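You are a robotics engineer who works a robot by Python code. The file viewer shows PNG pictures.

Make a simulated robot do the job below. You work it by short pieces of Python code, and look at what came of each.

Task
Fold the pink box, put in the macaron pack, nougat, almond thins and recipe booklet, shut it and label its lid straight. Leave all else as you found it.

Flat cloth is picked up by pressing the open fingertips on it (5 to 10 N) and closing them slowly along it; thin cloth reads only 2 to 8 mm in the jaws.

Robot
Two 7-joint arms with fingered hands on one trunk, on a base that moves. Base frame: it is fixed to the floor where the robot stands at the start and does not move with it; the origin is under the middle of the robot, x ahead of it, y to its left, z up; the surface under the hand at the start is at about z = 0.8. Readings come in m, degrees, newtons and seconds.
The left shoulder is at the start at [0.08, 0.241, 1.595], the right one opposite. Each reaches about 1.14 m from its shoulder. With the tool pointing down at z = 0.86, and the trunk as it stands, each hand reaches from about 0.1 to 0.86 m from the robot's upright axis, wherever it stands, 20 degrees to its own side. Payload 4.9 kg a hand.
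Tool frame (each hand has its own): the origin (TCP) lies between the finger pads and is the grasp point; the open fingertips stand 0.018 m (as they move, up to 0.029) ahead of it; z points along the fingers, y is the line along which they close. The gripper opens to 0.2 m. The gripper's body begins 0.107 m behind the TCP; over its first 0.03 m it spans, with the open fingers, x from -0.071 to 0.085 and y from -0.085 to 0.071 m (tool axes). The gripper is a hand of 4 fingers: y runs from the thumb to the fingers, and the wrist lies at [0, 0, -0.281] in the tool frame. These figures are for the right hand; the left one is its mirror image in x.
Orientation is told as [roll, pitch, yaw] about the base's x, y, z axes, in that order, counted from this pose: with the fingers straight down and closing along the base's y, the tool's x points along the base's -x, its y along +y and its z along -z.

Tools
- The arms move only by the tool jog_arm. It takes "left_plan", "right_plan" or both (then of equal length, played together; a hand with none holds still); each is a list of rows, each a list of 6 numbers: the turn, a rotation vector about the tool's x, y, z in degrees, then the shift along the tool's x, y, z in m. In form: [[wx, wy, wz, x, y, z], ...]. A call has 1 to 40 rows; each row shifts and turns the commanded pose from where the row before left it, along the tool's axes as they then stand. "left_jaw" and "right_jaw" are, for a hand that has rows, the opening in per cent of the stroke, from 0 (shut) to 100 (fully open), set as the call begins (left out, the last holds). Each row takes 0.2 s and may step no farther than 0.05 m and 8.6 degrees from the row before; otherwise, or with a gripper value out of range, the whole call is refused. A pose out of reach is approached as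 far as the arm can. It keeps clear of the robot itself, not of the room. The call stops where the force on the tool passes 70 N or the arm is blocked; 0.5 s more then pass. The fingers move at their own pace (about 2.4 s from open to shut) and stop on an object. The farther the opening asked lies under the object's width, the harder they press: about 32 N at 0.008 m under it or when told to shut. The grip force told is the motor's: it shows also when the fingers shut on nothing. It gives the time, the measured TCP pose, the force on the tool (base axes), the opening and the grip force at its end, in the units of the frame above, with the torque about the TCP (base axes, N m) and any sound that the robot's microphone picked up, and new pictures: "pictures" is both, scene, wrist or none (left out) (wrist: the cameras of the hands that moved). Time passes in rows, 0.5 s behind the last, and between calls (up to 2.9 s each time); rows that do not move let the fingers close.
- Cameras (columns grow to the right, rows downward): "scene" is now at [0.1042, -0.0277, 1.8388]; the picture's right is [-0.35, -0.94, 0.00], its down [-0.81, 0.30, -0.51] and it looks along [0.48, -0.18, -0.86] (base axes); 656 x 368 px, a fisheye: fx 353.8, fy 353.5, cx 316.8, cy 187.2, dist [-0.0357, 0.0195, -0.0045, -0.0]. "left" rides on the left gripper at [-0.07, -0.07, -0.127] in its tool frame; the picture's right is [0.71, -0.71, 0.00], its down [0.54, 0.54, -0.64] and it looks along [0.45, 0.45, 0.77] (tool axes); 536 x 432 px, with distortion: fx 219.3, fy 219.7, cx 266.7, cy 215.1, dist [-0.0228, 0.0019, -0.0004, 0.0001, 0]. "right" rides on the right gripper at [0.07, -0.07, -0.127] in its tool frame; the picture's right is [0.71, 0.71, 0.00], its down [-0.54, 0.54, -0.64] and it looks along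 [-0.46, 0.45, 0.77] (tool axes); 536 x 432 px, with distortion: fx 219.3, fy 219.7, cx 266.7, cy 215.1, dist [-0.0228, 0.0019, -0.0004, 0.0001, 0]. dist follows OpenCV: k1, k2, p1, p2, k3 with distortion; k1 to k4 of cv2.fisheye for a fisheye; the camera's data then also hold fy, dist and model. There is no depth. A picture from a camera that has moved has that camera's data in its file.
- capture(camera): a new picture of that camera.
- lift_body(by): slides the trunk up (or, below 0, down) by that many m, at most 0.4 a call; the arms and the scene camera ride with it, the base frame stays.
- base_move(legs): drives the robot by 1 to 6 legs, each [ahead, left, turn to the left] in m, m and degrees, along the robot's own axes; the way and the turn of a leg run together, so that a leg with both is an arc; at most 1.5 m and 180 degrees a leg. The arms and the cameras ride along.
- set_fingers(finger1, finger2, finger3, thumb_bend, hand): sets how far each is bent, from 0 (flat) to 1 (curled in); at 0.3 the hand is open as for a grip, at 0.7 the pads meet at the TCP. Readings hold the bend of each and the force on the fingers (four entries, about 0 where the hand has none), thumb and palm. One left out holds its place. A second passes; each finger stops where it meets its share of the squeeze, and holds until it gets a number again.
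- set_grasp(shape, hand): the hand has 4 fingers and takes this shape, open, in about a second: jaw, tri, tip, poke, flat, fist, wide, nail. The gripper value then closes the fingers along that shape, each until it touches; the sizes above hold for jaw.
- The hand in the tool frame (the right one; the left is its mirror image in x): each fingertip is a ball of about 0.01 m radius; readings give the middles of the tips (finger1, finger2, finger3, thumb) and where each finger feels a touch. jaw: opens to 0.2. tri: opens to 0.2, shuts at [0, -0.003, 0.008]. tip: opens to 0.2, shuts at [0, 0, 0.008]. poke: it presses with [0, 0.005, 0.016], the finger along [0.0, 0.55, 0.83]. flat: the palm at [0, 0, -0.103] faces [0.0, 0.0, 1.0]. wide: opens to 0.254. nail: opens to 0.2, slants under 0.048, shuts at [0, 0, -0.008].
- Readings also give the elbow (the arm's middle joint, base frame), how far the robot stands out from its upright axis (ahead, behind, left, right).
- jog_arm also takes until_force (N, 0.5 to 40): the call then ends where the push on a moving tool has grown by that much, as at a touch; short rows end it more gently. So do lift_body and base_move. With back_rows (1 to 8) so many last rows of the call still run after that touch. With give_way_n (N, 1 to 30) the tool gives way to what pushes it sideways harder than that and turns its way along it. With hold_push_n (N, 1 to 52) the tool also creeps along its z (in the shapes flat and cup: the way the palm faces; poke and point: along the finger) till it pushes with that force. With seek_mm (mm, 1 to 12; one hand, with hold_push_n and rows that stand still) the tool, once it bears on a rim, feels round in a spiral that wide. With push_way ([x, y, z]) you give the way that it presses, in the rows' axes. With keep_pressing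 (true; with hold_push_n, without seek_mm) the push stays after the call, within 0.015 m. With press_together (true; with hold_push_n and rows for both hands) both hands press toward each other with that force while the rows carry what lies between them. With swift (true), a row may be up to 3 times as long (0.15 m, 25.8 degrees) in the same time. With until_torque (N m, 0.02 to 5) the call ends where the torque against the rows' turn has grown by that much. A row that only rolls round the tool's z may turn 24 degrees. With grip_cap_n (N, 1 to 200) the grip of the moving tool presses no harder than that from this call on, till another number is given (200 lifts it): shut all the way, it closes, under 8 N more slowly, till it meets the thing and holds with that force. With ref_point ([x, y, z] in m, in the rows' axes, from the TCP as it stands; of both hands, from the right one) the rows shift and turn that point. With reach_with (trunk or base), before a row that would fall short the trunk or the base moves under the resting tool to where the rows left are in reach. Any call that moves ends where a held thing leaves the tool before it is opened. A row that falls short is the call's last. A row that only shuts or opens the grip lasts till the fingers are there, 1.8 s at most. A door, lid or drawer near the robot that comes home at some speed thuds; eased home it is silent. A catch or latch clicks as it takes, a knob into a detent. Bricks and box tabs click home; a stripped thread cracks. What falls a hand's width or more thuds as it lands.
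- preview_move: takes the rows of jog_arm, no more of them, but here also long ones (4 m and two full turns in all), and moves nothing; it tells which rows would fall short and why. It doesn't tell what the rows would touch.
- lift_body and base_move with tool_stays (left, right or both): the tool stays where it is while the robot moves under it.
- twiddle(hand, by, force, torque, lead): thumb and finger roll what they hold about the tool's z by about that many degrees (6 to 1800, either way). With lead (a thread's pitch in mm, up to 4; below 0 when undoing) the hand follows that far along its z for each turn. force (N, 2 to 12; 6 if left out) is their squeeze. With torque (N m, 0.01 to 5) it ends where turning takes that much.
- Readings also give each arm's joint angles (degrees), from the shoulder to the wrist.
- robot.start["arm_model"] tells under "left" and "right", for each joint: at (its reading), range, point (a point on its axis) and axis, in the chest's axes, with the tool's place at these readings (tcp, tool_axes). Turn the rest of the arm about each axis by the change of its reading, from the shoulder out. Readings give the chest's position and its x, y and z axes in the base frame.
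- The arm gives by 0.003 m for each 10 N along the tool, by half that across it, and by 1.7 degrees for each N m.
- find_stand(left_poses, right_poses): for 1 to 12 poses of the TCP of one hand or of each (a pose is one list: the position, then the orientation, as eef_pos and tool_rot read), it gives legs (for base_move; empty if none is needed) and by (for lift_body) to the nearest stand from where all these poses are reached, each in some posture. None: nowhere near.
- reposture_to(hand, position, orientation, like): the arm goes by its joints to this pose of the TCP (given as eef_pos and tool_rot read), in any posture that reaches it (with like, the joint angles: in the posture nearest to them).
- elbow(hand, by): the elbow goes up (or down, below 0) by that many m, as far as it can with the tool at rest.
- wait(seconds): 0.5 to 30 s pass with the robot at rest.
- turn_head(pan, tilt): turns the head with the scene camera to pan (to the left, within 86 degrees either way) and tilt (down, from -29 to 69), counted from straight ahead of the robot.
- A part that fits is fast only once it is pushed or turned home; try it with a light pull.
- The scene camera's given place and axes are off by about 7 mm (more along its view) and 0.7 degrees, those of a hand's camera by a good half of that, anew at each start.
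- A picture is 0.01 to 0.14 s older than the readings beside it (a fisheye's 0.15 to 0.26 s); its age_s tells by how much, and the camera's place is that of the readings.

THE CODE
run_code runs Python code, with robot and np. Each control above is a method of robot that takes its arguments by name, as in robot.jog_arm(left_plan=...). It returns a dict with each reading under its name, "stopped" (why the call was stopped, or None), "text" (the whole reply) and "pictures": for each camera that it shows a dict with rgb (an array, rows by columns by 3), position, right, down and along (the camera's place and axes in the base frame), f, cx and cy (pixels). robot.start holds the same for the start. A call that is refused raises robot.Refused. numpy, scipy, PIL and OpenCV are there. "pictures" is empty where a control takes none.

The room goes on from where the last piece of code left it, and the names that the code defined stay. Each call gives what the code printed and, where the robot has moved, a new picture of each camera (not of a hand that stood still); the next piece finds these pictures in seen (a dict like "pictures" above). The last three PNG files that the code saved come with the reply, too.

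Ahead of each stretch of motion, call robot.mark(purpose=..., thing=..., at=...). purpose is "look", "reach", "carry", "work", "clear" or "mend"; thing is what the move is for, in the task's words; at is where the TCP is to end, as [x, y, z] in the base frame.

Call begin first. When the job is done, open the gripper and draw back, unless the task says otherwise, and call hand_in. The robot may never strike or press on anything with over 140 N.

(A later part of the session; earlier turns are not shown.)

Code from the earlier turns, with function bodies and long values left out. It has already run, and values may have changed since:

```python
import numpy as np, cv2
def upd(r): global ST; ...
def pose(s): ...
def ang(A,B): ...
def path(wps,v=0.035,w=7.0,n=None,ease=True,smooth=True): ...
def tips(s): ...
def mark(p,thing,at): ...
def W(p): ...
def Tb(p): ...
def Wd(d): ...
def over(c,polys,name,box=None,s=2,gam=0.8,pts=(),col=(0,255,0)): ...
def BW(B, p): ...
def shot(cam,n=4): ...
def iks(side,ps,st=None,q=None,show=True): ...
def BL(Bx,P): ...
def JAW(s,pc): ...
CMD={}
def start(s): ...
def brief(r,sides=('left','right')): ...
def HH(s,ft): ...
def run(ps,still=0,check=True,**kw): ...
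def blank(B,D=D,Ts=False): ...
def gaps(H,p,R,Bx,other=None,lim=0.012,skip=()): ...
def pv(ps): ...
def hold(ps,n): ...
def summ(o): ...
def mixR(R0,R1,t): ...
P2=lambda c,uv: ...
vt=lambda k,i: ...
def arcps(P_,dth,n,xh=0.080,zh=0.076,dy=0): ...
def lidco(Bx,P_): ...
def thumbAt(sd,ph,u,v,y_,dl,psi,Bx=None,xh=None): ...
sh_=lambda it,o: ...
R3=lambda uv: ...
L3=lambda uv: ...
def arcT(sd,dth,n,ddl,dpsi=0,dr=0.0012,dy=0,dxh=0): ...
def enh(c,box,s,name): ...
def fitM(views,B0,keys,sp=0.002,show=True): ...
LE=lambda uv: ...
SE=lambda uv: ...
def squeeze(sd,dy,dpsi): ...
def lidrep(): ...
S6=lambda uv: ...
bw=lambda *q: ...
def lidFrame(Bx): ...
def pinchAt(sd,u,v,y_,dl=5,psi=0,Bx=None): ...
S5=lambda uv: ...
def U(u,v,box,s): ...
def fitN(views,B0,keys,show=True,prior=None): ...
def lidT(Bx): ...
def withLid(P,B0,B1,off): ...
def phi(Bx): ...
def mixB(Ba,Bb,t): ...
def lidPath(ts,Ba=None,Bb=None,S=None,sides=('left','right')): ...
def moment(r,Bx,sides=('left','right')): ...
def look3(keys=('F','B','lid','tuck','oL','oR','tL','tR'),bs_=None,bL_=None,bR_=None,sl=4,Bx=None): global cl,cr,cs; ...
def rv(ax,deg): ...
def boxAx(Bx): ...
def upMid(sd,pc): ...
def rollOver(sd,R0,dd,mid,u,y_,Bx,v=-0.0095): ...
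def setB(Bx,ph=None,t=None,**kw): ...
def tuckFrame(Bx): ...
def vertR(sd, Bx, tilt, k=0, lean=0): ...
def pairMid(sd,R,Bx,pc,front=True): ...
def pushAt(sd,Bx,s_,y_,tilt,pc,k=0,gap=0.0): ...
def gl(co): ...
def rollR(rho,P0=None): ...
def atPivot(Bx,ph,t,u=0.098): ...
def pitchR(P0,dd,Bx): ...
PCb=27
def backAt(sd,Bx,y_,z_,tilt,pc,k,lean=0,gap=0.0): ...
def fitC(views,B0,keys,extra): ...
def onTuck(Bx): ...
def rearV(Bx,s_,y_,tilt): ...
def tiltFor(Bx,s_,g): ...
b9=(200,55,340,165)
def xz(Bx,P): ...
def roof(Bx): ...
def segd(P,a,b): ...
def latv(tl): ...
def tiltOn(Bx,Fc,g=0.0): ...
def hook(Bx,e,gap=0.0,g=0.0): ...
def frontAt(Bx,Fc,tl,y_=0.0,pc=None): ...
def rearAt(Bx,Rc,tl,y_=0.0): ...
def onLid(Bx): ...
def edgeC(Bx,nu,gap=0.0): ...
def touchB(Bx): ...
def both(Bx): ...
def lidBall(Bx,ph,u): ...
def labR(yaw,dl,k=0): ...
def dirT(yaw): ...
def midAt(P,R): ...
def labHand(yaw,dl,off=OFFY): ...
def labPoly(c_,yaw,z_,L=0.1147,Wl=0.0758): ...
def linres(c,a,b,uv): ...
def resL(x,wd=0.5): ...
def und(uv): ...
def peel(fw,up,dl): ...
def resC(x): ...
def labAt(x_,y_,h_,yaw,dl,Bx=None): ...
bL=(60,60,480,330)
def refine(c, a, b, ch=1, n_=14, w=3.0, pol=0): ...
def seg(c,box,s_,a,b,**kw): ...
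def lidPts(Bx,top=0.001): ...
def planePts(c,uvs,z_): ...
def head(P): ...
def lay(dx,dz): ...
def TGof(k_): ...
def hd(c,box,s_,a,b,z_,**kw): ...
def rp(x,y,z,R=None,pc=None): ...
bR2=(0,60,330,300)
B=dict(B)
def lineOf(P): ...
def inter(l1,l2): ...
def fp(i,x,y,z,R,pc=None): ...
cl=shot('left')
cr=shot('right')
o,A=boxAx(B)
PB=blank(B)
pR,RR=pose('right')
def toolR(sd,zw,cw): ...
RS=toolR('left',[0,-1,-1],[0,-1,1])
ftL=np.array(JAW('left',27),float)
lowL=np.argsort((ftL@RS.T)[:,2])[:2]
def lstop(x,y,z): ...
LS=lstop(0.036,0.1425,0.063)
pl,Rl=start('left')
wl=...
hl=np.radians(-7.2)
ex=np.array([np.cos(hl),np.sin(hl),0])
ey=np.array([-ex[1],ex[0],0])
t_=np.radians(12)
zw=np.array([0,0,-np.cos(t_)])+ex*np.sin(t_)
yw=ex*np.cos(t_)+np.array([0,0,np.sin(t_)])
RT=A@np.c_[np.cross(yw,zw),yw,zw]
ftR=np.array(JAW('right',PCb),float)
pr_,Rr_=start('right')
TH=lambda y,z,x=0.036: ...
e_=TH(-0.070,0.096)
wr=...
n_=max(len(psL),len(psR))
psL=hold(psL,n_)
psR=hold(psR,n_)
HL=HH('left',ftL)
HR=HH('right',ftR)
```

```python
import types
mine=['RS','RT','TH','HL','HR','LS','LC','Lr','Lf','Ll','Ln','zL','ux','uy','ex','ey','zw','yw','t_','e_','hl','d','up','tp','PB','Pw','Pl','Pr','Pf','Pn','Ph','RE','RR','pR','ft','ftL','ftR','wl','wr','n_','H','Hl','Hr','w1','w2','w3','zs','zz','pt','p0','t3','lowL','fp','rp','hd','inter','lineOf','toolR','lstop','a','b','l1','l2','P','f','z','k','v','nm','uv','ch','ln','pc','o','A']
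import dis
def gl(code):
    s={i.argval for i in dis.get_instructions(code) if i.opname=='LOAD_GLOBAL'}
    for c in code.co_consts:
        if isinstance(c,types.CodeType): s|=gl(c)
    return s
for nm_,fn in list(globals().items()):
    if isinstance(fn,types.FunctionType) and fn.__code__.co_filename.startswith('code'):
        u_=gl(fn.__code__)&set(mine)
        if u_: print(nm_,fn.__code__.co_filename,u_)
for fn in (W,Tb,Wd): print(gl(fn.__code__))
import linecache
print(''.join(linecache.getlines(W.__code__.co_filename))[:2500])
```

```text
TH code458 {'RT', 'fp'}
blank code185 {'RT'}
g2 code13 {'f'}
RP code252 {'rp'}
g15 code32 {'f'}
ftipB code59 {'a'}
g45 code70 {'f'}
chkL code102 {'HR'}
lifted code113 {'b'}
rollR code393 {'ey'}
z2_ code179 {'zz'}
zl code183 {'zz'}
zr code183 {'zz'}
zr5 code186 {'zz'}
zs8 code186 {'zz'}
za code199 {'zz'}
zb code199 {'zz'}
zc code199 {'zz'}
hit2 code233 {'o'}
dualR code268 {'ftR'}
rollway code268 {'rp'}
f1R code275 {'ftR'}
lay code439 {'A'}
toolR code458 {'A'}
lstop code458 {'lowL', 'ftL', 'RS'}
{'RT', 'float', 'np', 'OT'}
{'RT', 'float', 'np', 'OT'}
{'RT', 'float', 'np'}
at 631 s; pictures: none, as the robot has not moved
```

```python
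RTh=RT.copy()
RT=rv([0,0,1],-11.8)
print(Wd(np.array([1.,0,0])),Tb([0.6252,-0.2052,0.9007]),'was [0.2477,-0.1579,0.1007]', np.abs(boxAx(B)[1]-A).max())
print(BL(B,tips('right')).round(4))
LS=lstop(0.036,0.1425,0.063)
pl,Rl=start('left')
wl=[(pl,Rl),(BW(B,[-0.06,0.07,0.15]).ravel(),mixR(Rl,RS,0.4)),(BW(B,[0.01,0.15,0.125]).ravel(),mixR(Rl,RS,0.88)),(LS[0]-RS[:,2]*0.015,RS),LS]
psL=path(wl,0.028,7)
pr_,Rr_=start('right')
TH=lambda y,z,x=0.036: fp(3,x,y,z,RTh)
e_=TH(-0.070,0.096)
wr=[(pr_,Rr_),(pr_+np.array([0,0,0.012])-A[:,1]*0.004,mixR(Rr_,RTh,0.08)),((pr_+e_[0])/2+np.array([0,0,0.014]),mixR(Rr_,RTh,0.55)),e_]
psR=path(wr,0.028,7,n=len(psL))
print(len(psL),len(psR))
n_=max(len(psL),len(psR)); psL=hold(psL,n_); psR=hold(psR,n_)
print(pv({'left':psL,'right':psR}))
for a_,b_ in zip(psL,psR): print(gaps(HL,*a_,B,(HR,*b_),0.015),gaps(HR,*b_,B,None,0.012))
_=iks('left',psL); _=iks('right',psR)
```

```text
[ 0.9789 -0.2045  0.    ] [ 0.2477 -0.1579  0.1007] was [0.2477,-0.1579,0.1007] 0.0
[[ 0.0893 -0.0087  0.0991]
 [ 0.0887 -0.0613  0.0945]
 [ 0.0378 -0.0623  0.0886]
 [ 0.0371 -0.0093  0.094 ]]
14 14
every row is in reach
{'F:f2': 14} {'lid:f3': 6, 'lid:th': 10}
{} {}
{} {}
{} {}
{} {}
{} {}
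{} {}
{} {}
{} {}
{} {}
{} {}
{} {'lid:th': 11}
{'oL:f2': 14, 'oL:f3': 14, 'tL:f2': 15, 'tL:f3': 15} {'lid:th': 8}
{'B:f2': 15, 'lid:f1': 11, 'lid:th': 11, 'eBL:f2': 8, 'eBL:f3': 8, 'oL:f2': 5, 'oL:f3': 5, 'tL:f1': 13, 'tL:f2': 10, 'tL:f3': 10, 'tL:th': 13, 'iL:f1': 13, 'iL:f2': 12, 'iL:f3': 12, 'iL:th': 13, 'wL:f1': 11, 'wL:th': 12} {'lid:th': 7}
left ik [  45.   78. -116.   78.  136.  -51.   43.] err 0.0001
right ik [  25.   91. -117.   98.   73.  -63.   97.] err 0.0001
at 631 s; pictures: scene
```

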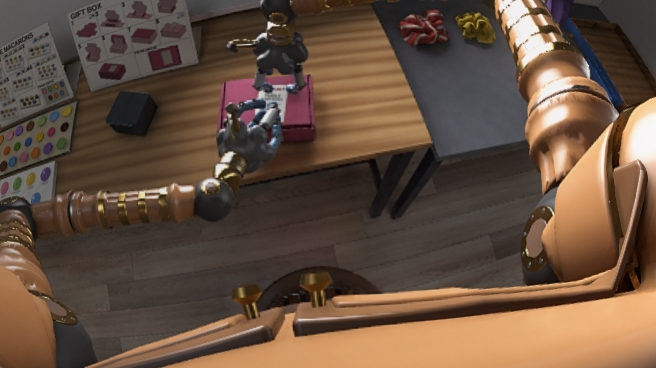

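```python
mark('mend','pink box',psL[-1][0])
r=run({'left':psL,'right':psR},left_jaw=27,grip_cap_n=22)
print(BL(B,tips('right')).round(4)); print(BL(B,tips('left')).round(4))
cs=shot('scene'); cr=shot('right'); cl=shot('left')
_=over(cs,[],'a.png',b9,9)
_=over(cr,[],'b.png',(0,0,536,432),2)
_=over(cl,[],'c.png',(0,0,536,432),2)
```

```text
err left [0.1 0.6 1.4] 0.4
  err right [-0.5 -0.6 -2.5] 0.6
t 633.9 stopped: None
  left [0.2214 0.0016 0.0926] F(table) [-0.1  0.2 -0.8] w 0.0547 ff [0.1, 0.1, 0.1, 0.1, 0.1, 0.0] q [45, 79, -116, 79, 136, -51, 43]
  right [ 0.2216 -0.2063  0.113 ] F(table) [-0.2 -0.6  0.1] w 0.0537 ff [0.0, 0.0, 0.1, 0.0, 0.1, 0.0] q [26, 90, -117, 99, 72, -64, 97]
[[ 0.0767 -0.0378  0.1006]
 [ 0.1065 -0.0806  0.1087]
 [ 0.067  -0.1112  0.1012]
 [ 0.0355 -0.0698  0.0942]]
[[0.062  0.1059 0.1013]
 [0.0619 0.1435 0.0637]
 [0.01   0.1432 0.0646]
 [0.0097 0.1059 0.101 ]]
at 634 s; pictures: scene, right, left, a.png, b.png, c.png
```

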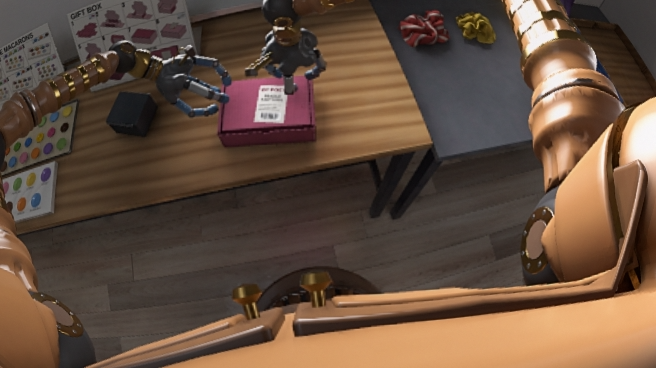

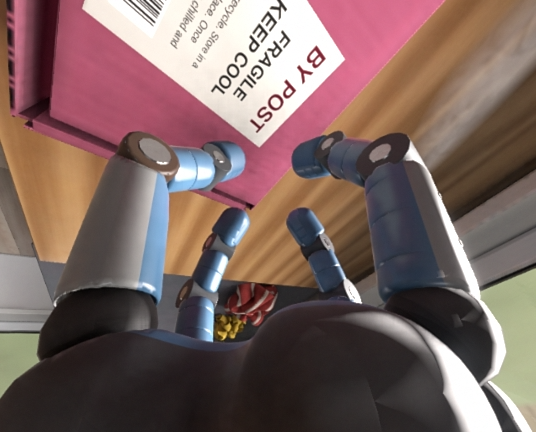

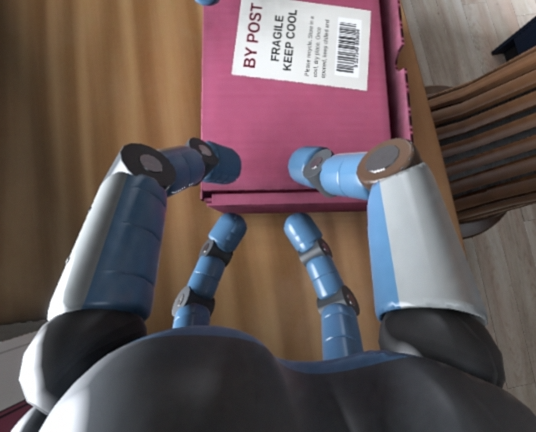

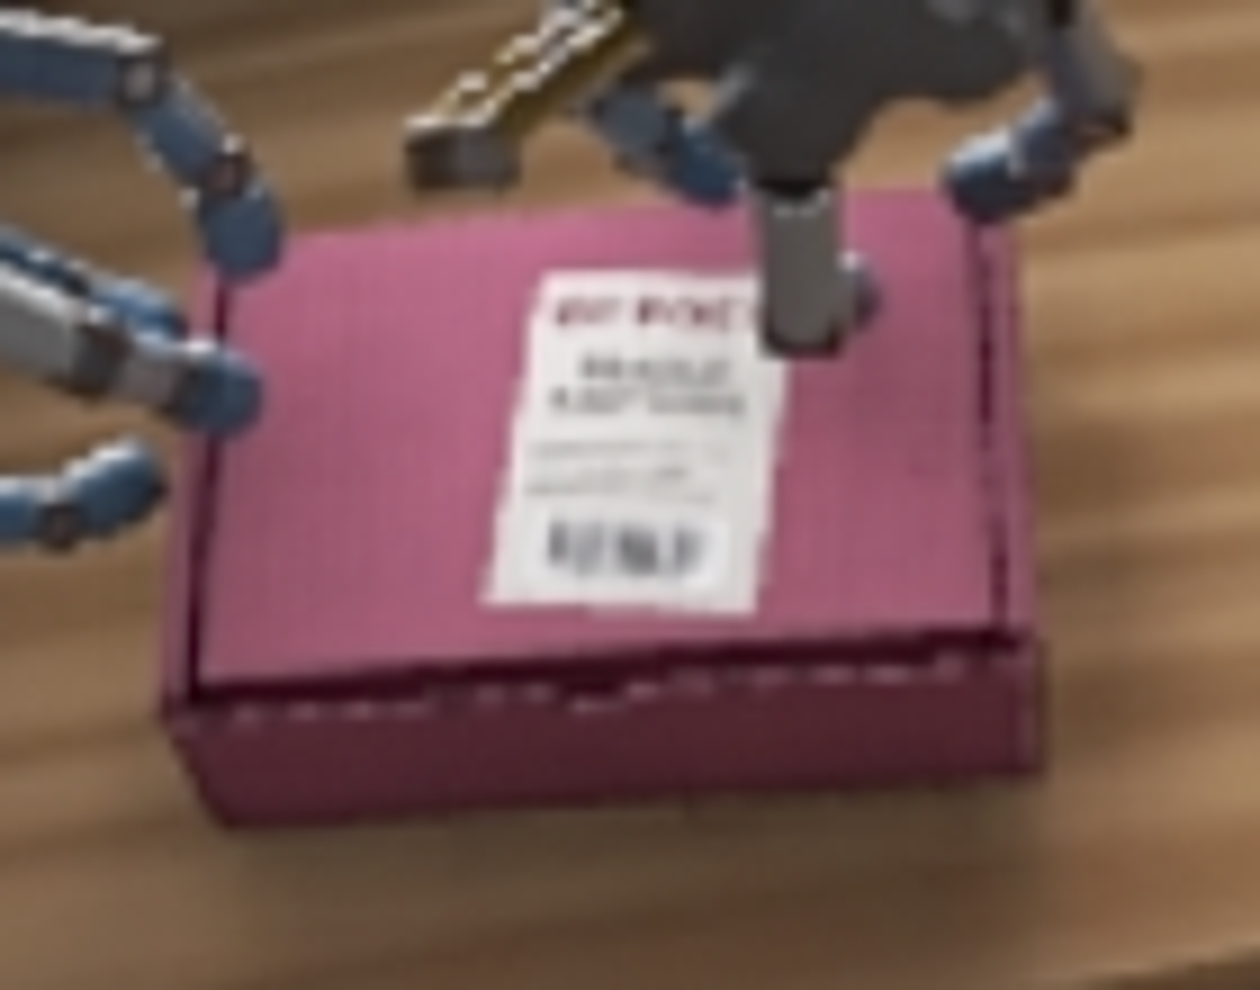

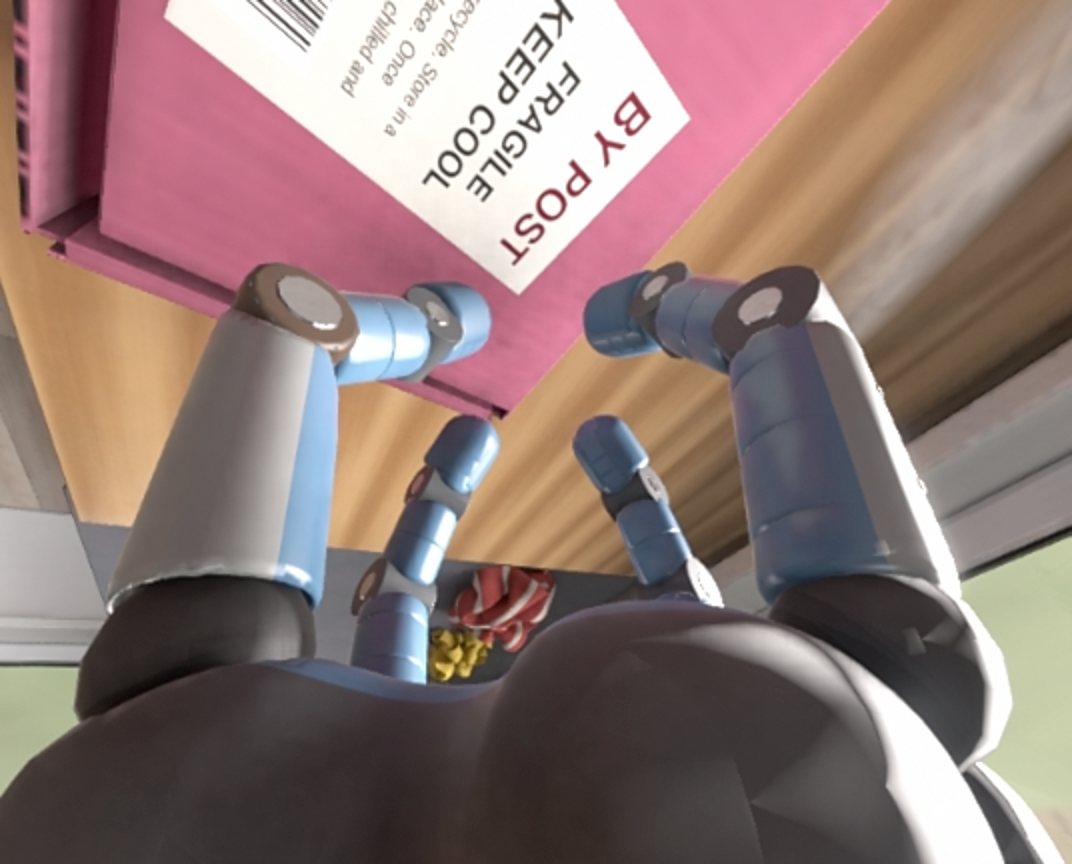

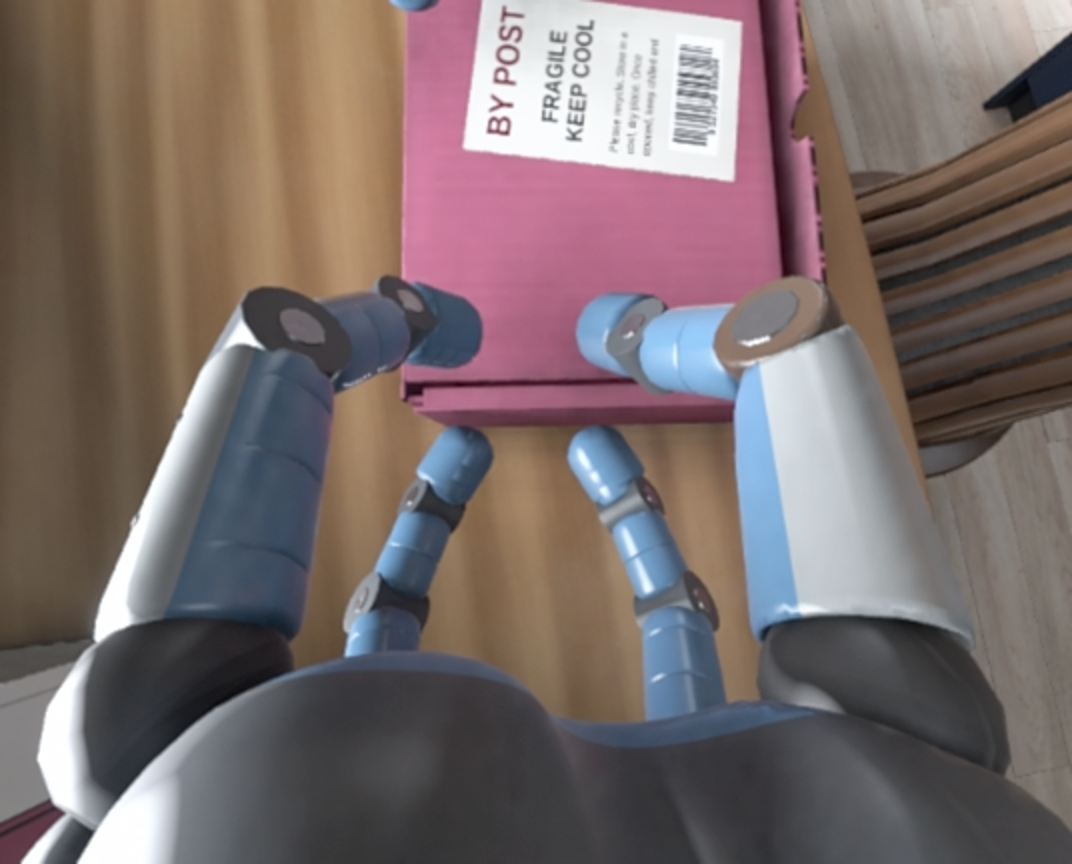

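```python
pl,Rl=start('left')
psR=[TH(-0.0695,z) for z in (0.0935,0.0915,0.090,0.0885,0.087,0.0855,0.084)]
psL=hold([(pl-A[:,1]*d_,Rl) for d_ in (0.0015,0.003,0.004)],len(psR))
mark('mend','label',psR[-2][0])
r=run({'left':psL,'right':psR},until_force=2)
print(BL(B,tips('right')).round(4)); print(BL(B,tips('left')).round(4))
cr=shot('right'); cl=shot('left')
_=over(cr,[],'b.png',(120,60,360,240),5)
_=over(cl,[],'c.png',(160,0,440,280),4)
```

```text
t 635.7 stopped: stopped in row 7 (right hand): the force on the tool changed by as much as was asked; the commanded pose now lies on the row's line, as far along as the tool got
  left [ 0.2208 -0.0005  0.0902] F(table) [-0.1 -0.8 -0.1] w 0.0547 ff [0.0, 0.0, 0.0, 0.1, 0.0, 0.0] q [45, 78, -116, 79, 136, -51, 43]
  right [ 0.2238 -0.2057  0.1073] F(table) [-0.5 -0.   0. ] w 0.0549 ff [0.1, 0.0, 0.0, 0.1, 0.2, 0.0] q [25, 90, -118, 99, 72, -63, 98]
[[ 0.0785 -0.0367  0.095 ]
 [ 0.1086 -0.0793  0.1032]
 [ 0.0694 -0.1102  0.0955]
 [ 0.0376 -0.069   0.0883]]
[[0.0618 0.1038 0.0989]
 [0.0616 0.1415 0.0614]
 [0.0097 0.141  0.0621]
 [0.0095 0.1037 0.0985]]
at 636 s; pictures: scene, right, b.png, c.png
```

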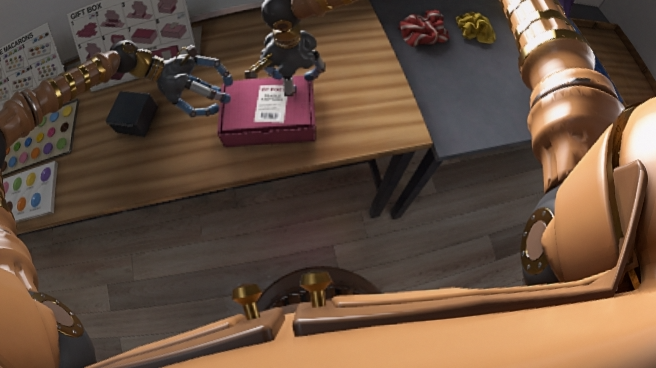

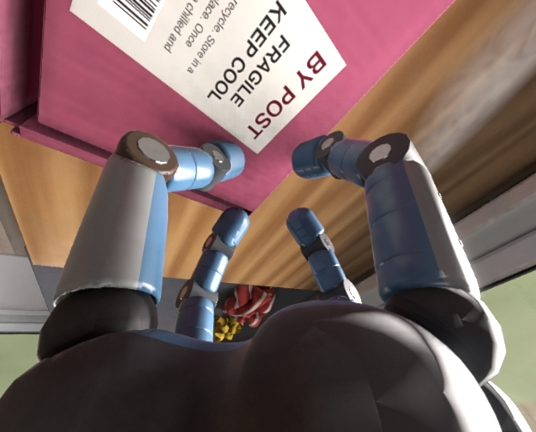

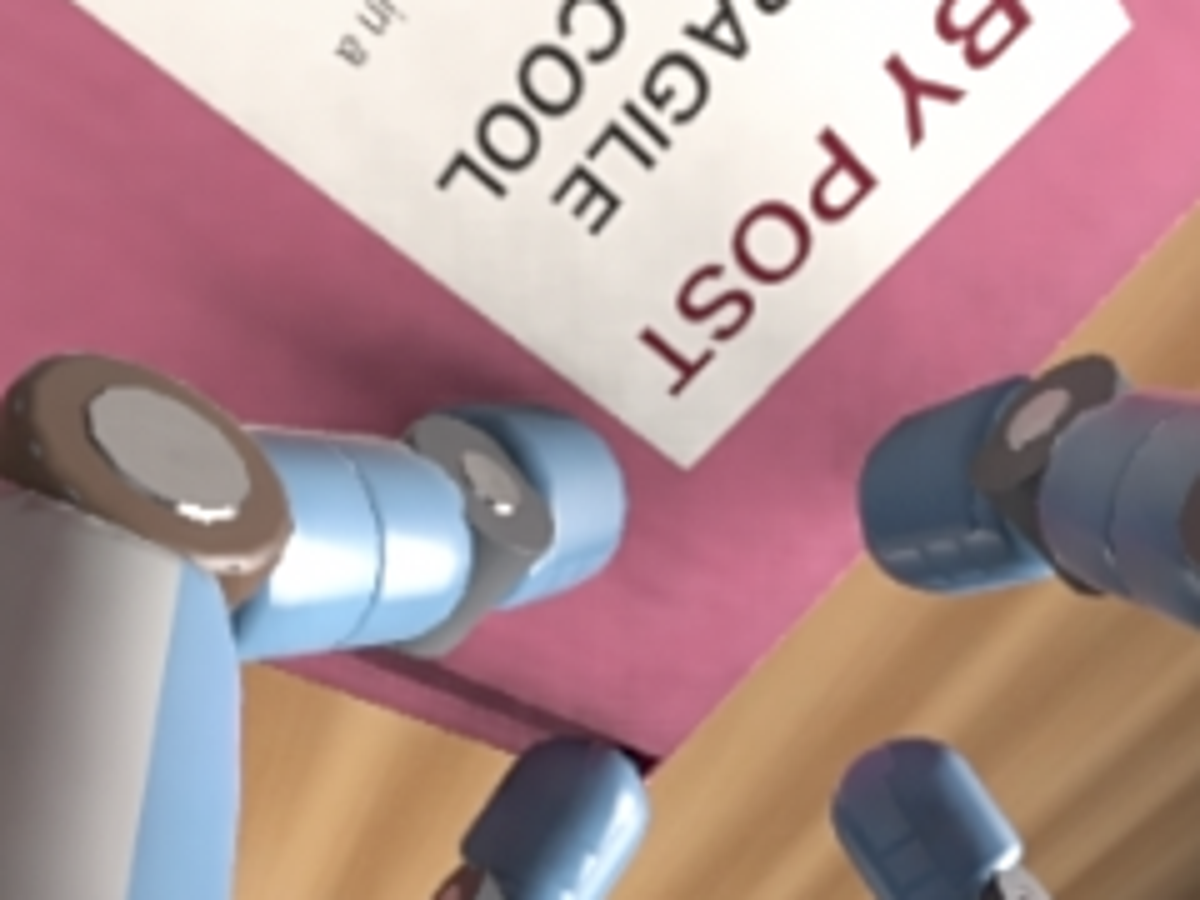

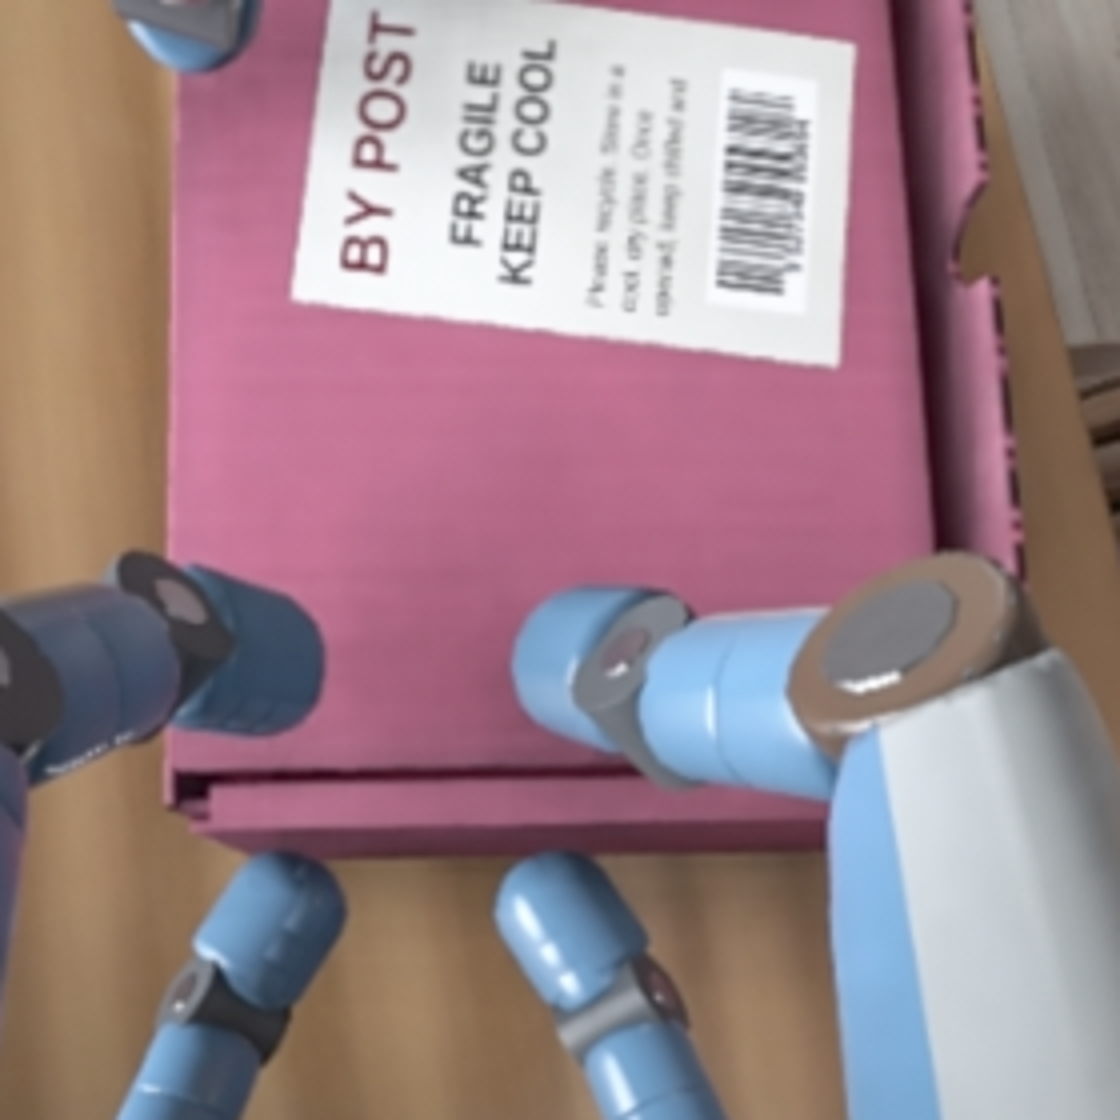

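```python
pR,RR=pose('right'); dd_=RR.T@(A@ey*0.002); dn_=RR.T@np.array([0,0,-1.])
mark('mend','label',pR+A@ey*0.014)
r=upd(robot.jog_arm(right_plan=[[0.]*6]*2+[[0,0,0,*dd_]]*7+[[0.]*6]*2,hold_push_n=3,push_way=list(dn_),until_force=9))
brief(r,('right','left')); print(r.get('right_mean force'),r.get('left_mean force'))
print(BL(B,tips('right')).round(4)); print(BL(B,tips('left')).round(4))
cr=shot('right'); cl=shot('left')
_=over(cr,[],'b.png',(120,60,360,240),5)
_=over(cl,[],'c.png',(160,0,440,280),4)
```

```text
t 638.0 stopped: None
  right [ 0.2265 -0.1942  0.1057] F(table) [-1.3 -4.9  3.7] w 0.0549 ff [0.0, 0.1, 0.1, 0.0, 8.6, 0.0] q [24, 89, -117, 97, 72, -64, 97]
  left [0.221  0.0001 0.0907] F(table) [-0.3  2.1  0.3] w 0.0548 ff [0.0, 2.2, 0.0, 0.0, 0.0, 0.0] q [45, 79, -116, 79, 136, -51, 43]
    left_touch : [None, [-0.0049, 0.0353, 0.0193], None, None]
    right_touch : [None, None, None, [0.0037, -0.0376, 0.0189]]
[-2.23, -4.5, 3.69] [0.12, 2.1, 0.34]
[[ 0.0791 -0.025   0.0931]
 [ 0.1094 -0.0674  0.1015]
 [ 0.0703 -0.0985  0.0941]
 [ 0.0404 -0.0587  0.086 ]]
[[0.0619 0.1044 0.0993]
 [0.0618 0.1429 0.062 ]
 [0.0098 0.1416 0.0626]
 [0.0097 0.1042 0.099 ]]
at 638 s; pictures: scene, right, b.png, c.png
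```

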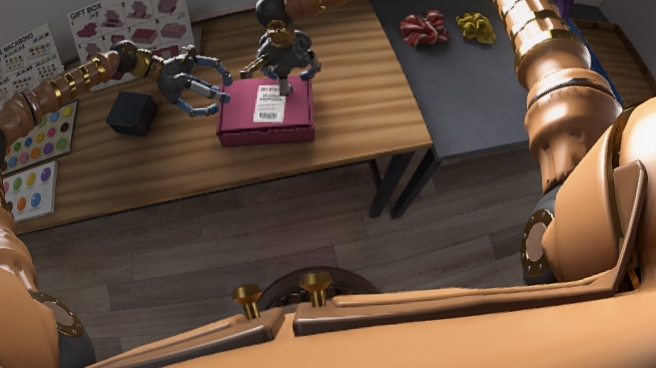

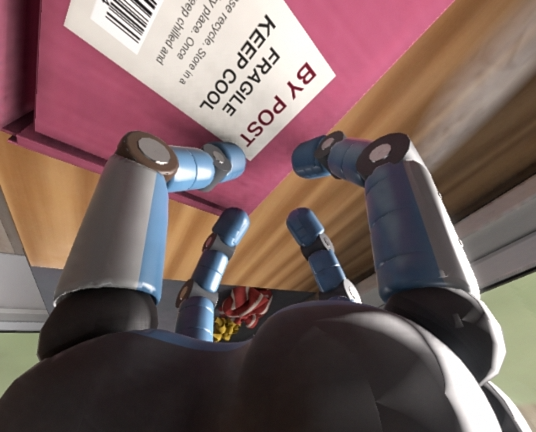

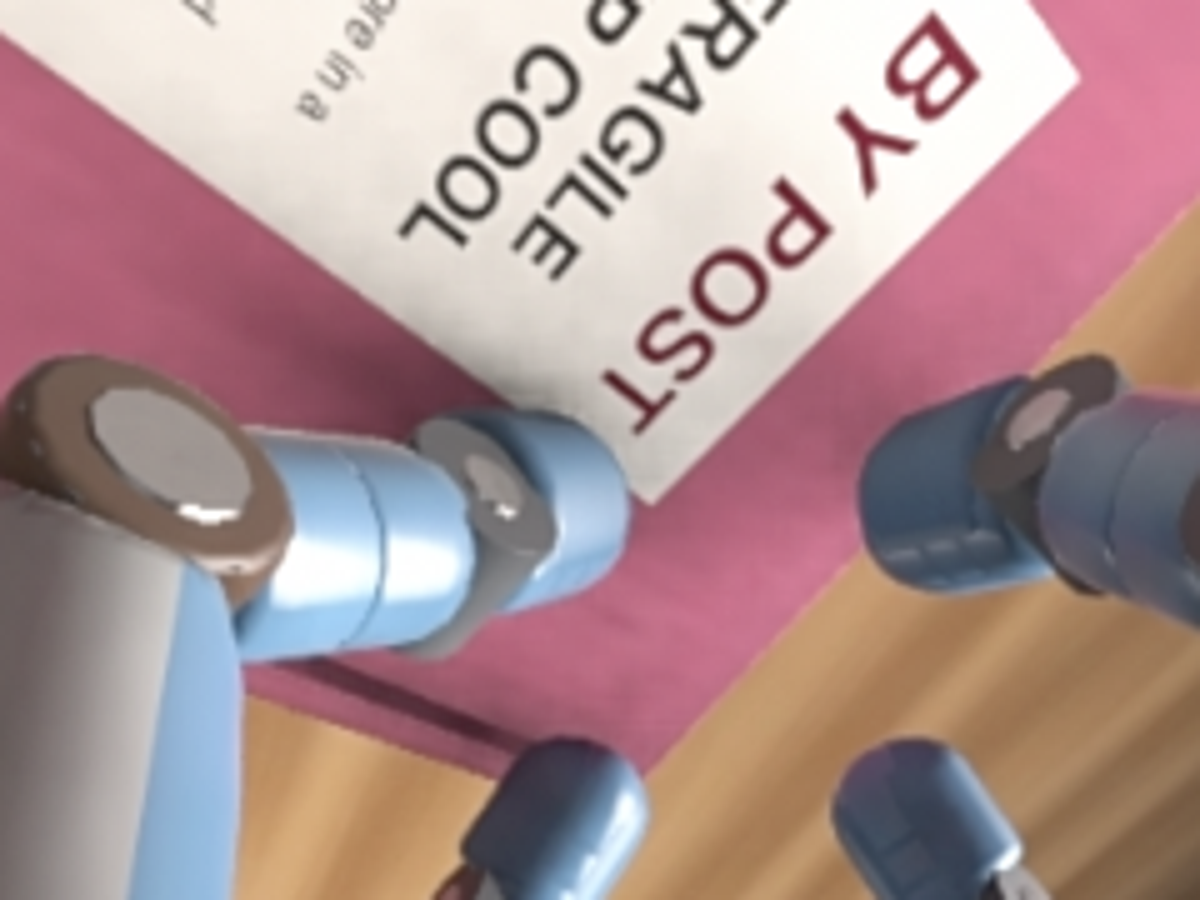

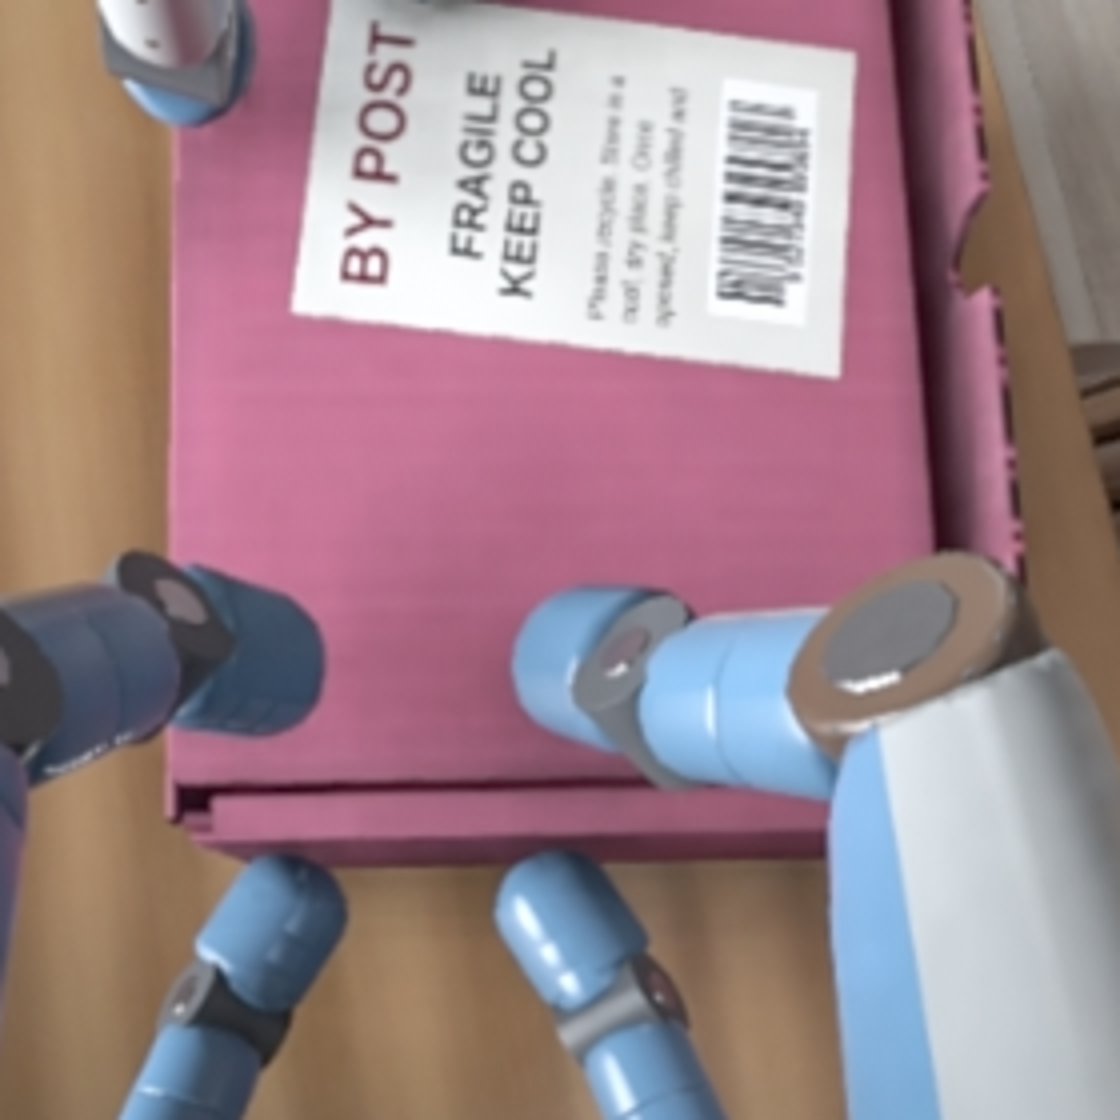

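```python
pR,RR=pose('right'); dd_=RR.T@(A@ey*0.0015); dn_=RR.T@np.array([0,0,-1.])
mark('mend','label',pR+A@ey*0.0075)
r=upd(robot.jog_arm(right_plan=[[0,0,0,*dd_]]*5+[[0.]*6]*2,hold_push_n=5,push_way=list(dn_),until_force=9))
brief(r,('right','left')); print(r.get('right_mean force'),r.get('left_mean force'))
print(BL(B,tips('right')).round(4)); print(BL(B,tips('left')).round(4))
cr=shot('right'); cl=shot('left')
_=over(cr,[],'b.png',(120,60,360,240),5)
_=over(cl,[],'c.png',(160,0,440,280),4)
```

```text
t 639.5 stopped: stopped in row 5 (right hand): the force on the tool changed by as much as was asked; the commanded pose now lies on the row's line, as far along as the tool got
  right [ 0.2269 -0.1918  0.1065] F(table) [ 0.4 -3.4  3.5] w 0.0529 ff [0.0, 0.1, 0.1, 0.0, 4.2, 0.0] q [23, 89, -117, 96, 73, -64, 96]
  left [0.222  0.0037 0.0906] F(table) [ 0.3  1.9 -0.4] w 0.0544 ff [0.0, 2.4, 0.0, 0.1, 0.0, 0.0] q [45, 79, -117, 79, 136, -50, 44]
    left_touch : [None, [-0.006, 0.0355, 0.0194], None, None]
    right_touch : [None, None, None, [0.0047, -0.0396, 0.02]]
None None
[[ 0.0788 -0.0226  0.0936]
 [ 0.1095 -0.0647  0.1021]
 [ 0.0706 -0.0962  0.0952]
 [ 0.0395 -0.0565  0.086 ]]
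[[0.0625 0.1081 0.099 ]
 [0.0624 0.1456 0.0624]
 [0.0102 0.1453 0.0627]
 [0.0103 0.1078 0.0988]]
at 639 s; pictures: scene, right, left, b.png, c.png
```

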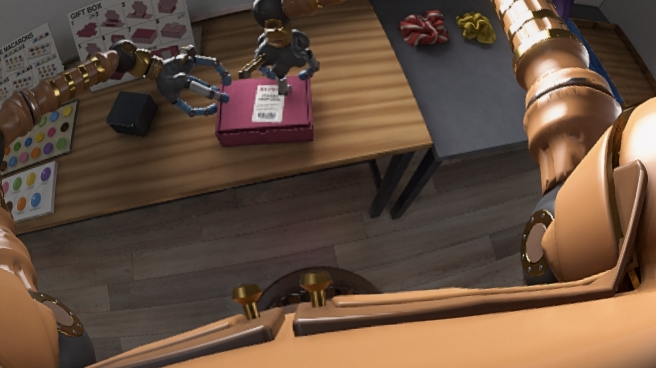

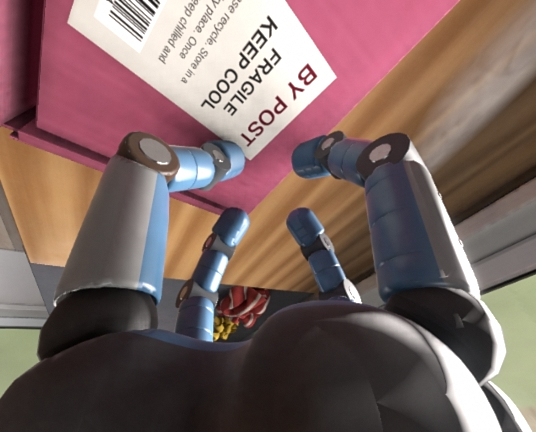

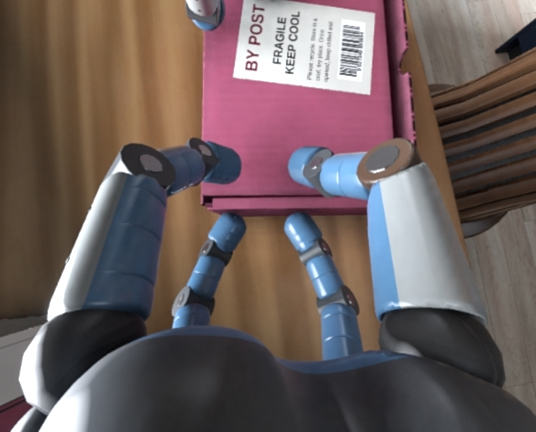

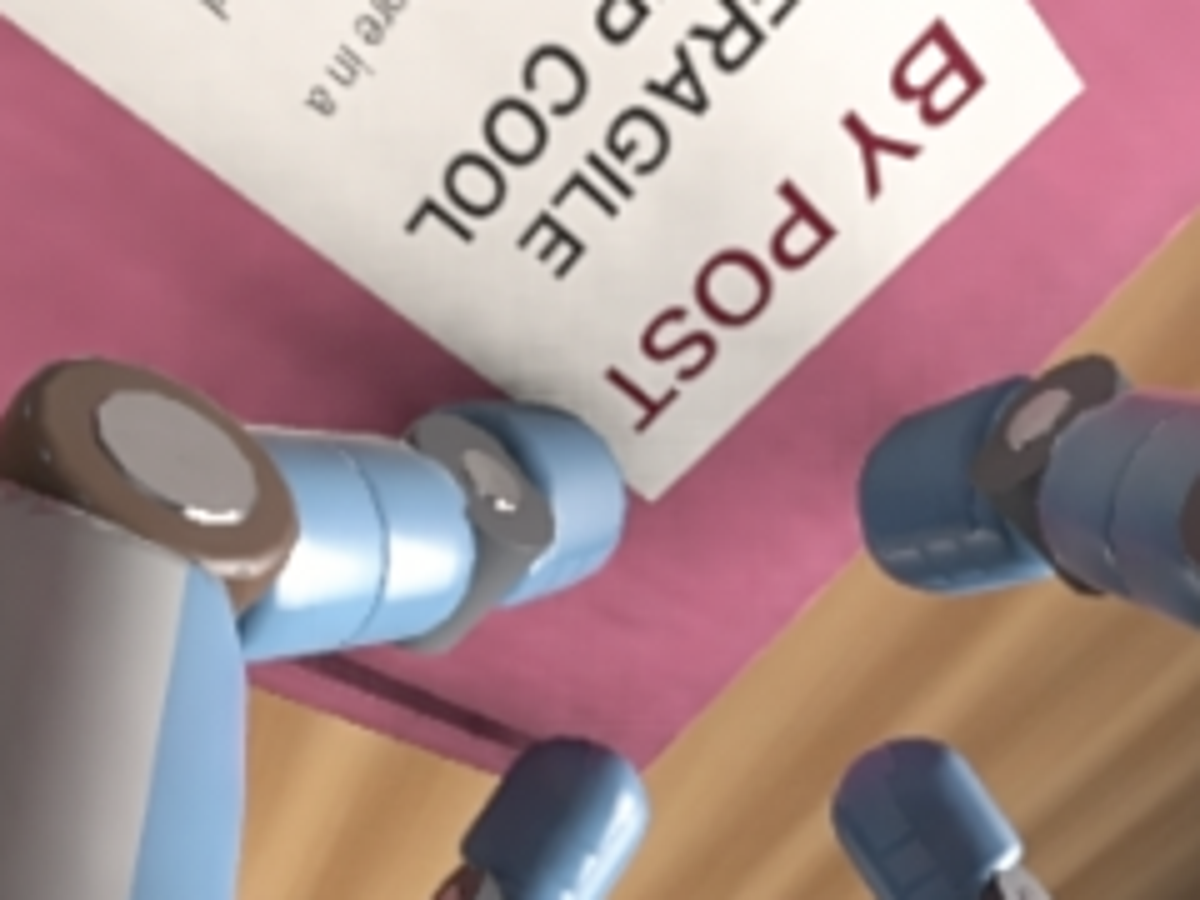

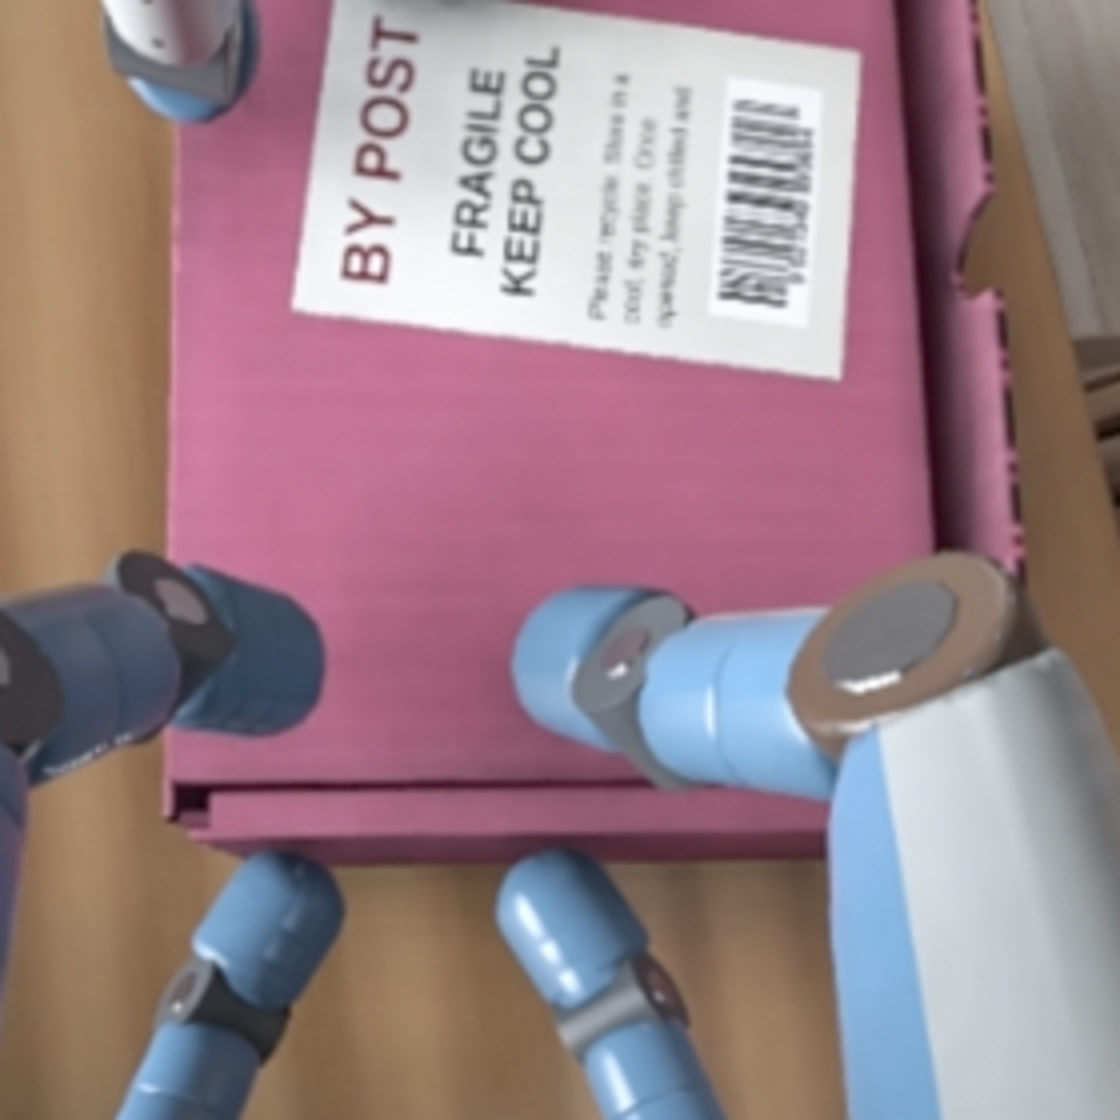

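```python
dv=A[:,1]*0.0055; B['x']+=(RT.T@dv)[0]; B['y']+=(RT.T@dv)[1]
o,A=boxAx(B)
print(BL(B,tips('right')).round(4)[3],BL(B,tips('left')).round(4)[1:3])
CMD.clear()
pr_,Rr_=pose('right'); pl,Rl=pose('left')
wr=[(pr_,Rr_),TH(-0.0655,0.092,0.034),TH(-0.0605,0.0935,-0.005),TH(-0.0565,0.092,-0.040),TH(-0.0555,0.0885,-0.046)]
wl=[(pl,Rl),lstop(0.032,0.1425,0.063),lstop(-0.005,0.144,0.063),lstop(-0.033,0.1425,0.063),lstop(-0.036,0.1395,0.063)]
psR=path(wr,0.014,5); psL=path(wl,0.014,5,n=len(psR))
n_=max(len(psL),len(psR)); psL=hold(psL,n_); psR=hold(psR,n_)
print(n_,pv({'left':psL,'right':psR}))
for a_,b_ in zip(psL,psR): print(gaps(HL,*a_,B,(HR,*b_),0.006),gaps(HR,*b_,B,None,0.008))
mark('mend','label',psR[-1][0])
r=run({'left':psL,'right':psR})
print(BL(B,tips('right')).round(4)); print(BL(B,tips('left')).round(4))
cr=shot('right'); cl=shot('left')
_=over(cr,[],'b.png',(100,20,400,260),4)
_=over(cl,[],'c.png',(100,0,400,280),4)
```

```text
[ 0.0395 -0.062   0.086 ] [[0.0624 0.1401 0.0624]
 [0.0102 0.1398 0.0627]]
8 every row is in reach
{'oL:f2': 5, 'oL:f3': 5} {'lid:th': 2}
{} {'lid:th': 4}
{} {'lid:th': 4}
{} {'lid:th': 5}
{} {'lid:th': 5}
{} {'lid:th': 4}
{'oL:f2': 6, 'oL:f3': 6} {'lid:th': 4}
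{'eFL:f2': 5, 'eFL:f3': 5, 'oL:f2': 2, 'oL:f3': 2} {'lid:f1': 8, 'lid:f3': 8, 'lid:th': 0}
  err left [ 0.7 -3.1  2.6] 0.3
  err right [ 0.6  0.9 -2.1] 0.5
t 642.3 stopped: None
  left [0.1513 0.012  0.0938] F(table) [ 0.3  1.8 -0.6] w 0.0546 ff [0.1, 1.1, 0.1, 0.0, 0.0, 0.1] q [52, 81, -120, 92, 133, -44, 46]
  right [ 0.145  -0.1719  0.1059] F(table) [-0.7 -0.   0.7] w 0.0553 ff [0.0, 0.0, 0.0, 0.1, 0.0, 0.0] q [24, 89, -118, 109, 66, -67, 110]
    left_touch : [None, [-0.0057, 0.036, 0.0208], None, None]
[[-0.0046 -0.0216  0.0936]
 [ 0.0254 -0.0642  0.102 ]
 [-0.0138 -0.095   0.0941]
 [-0.0461 -0.0541  0.0863]]
[[-0.0089  0.0994  0.1027]
 [-0.0093  0.1364  0.0655]
 [-0.0606  0.1366  0.0655]
 [-0.0611  0.0994  0.102 ]]
at 642 s; pictures: scene, right, left, b.png, c.png
```

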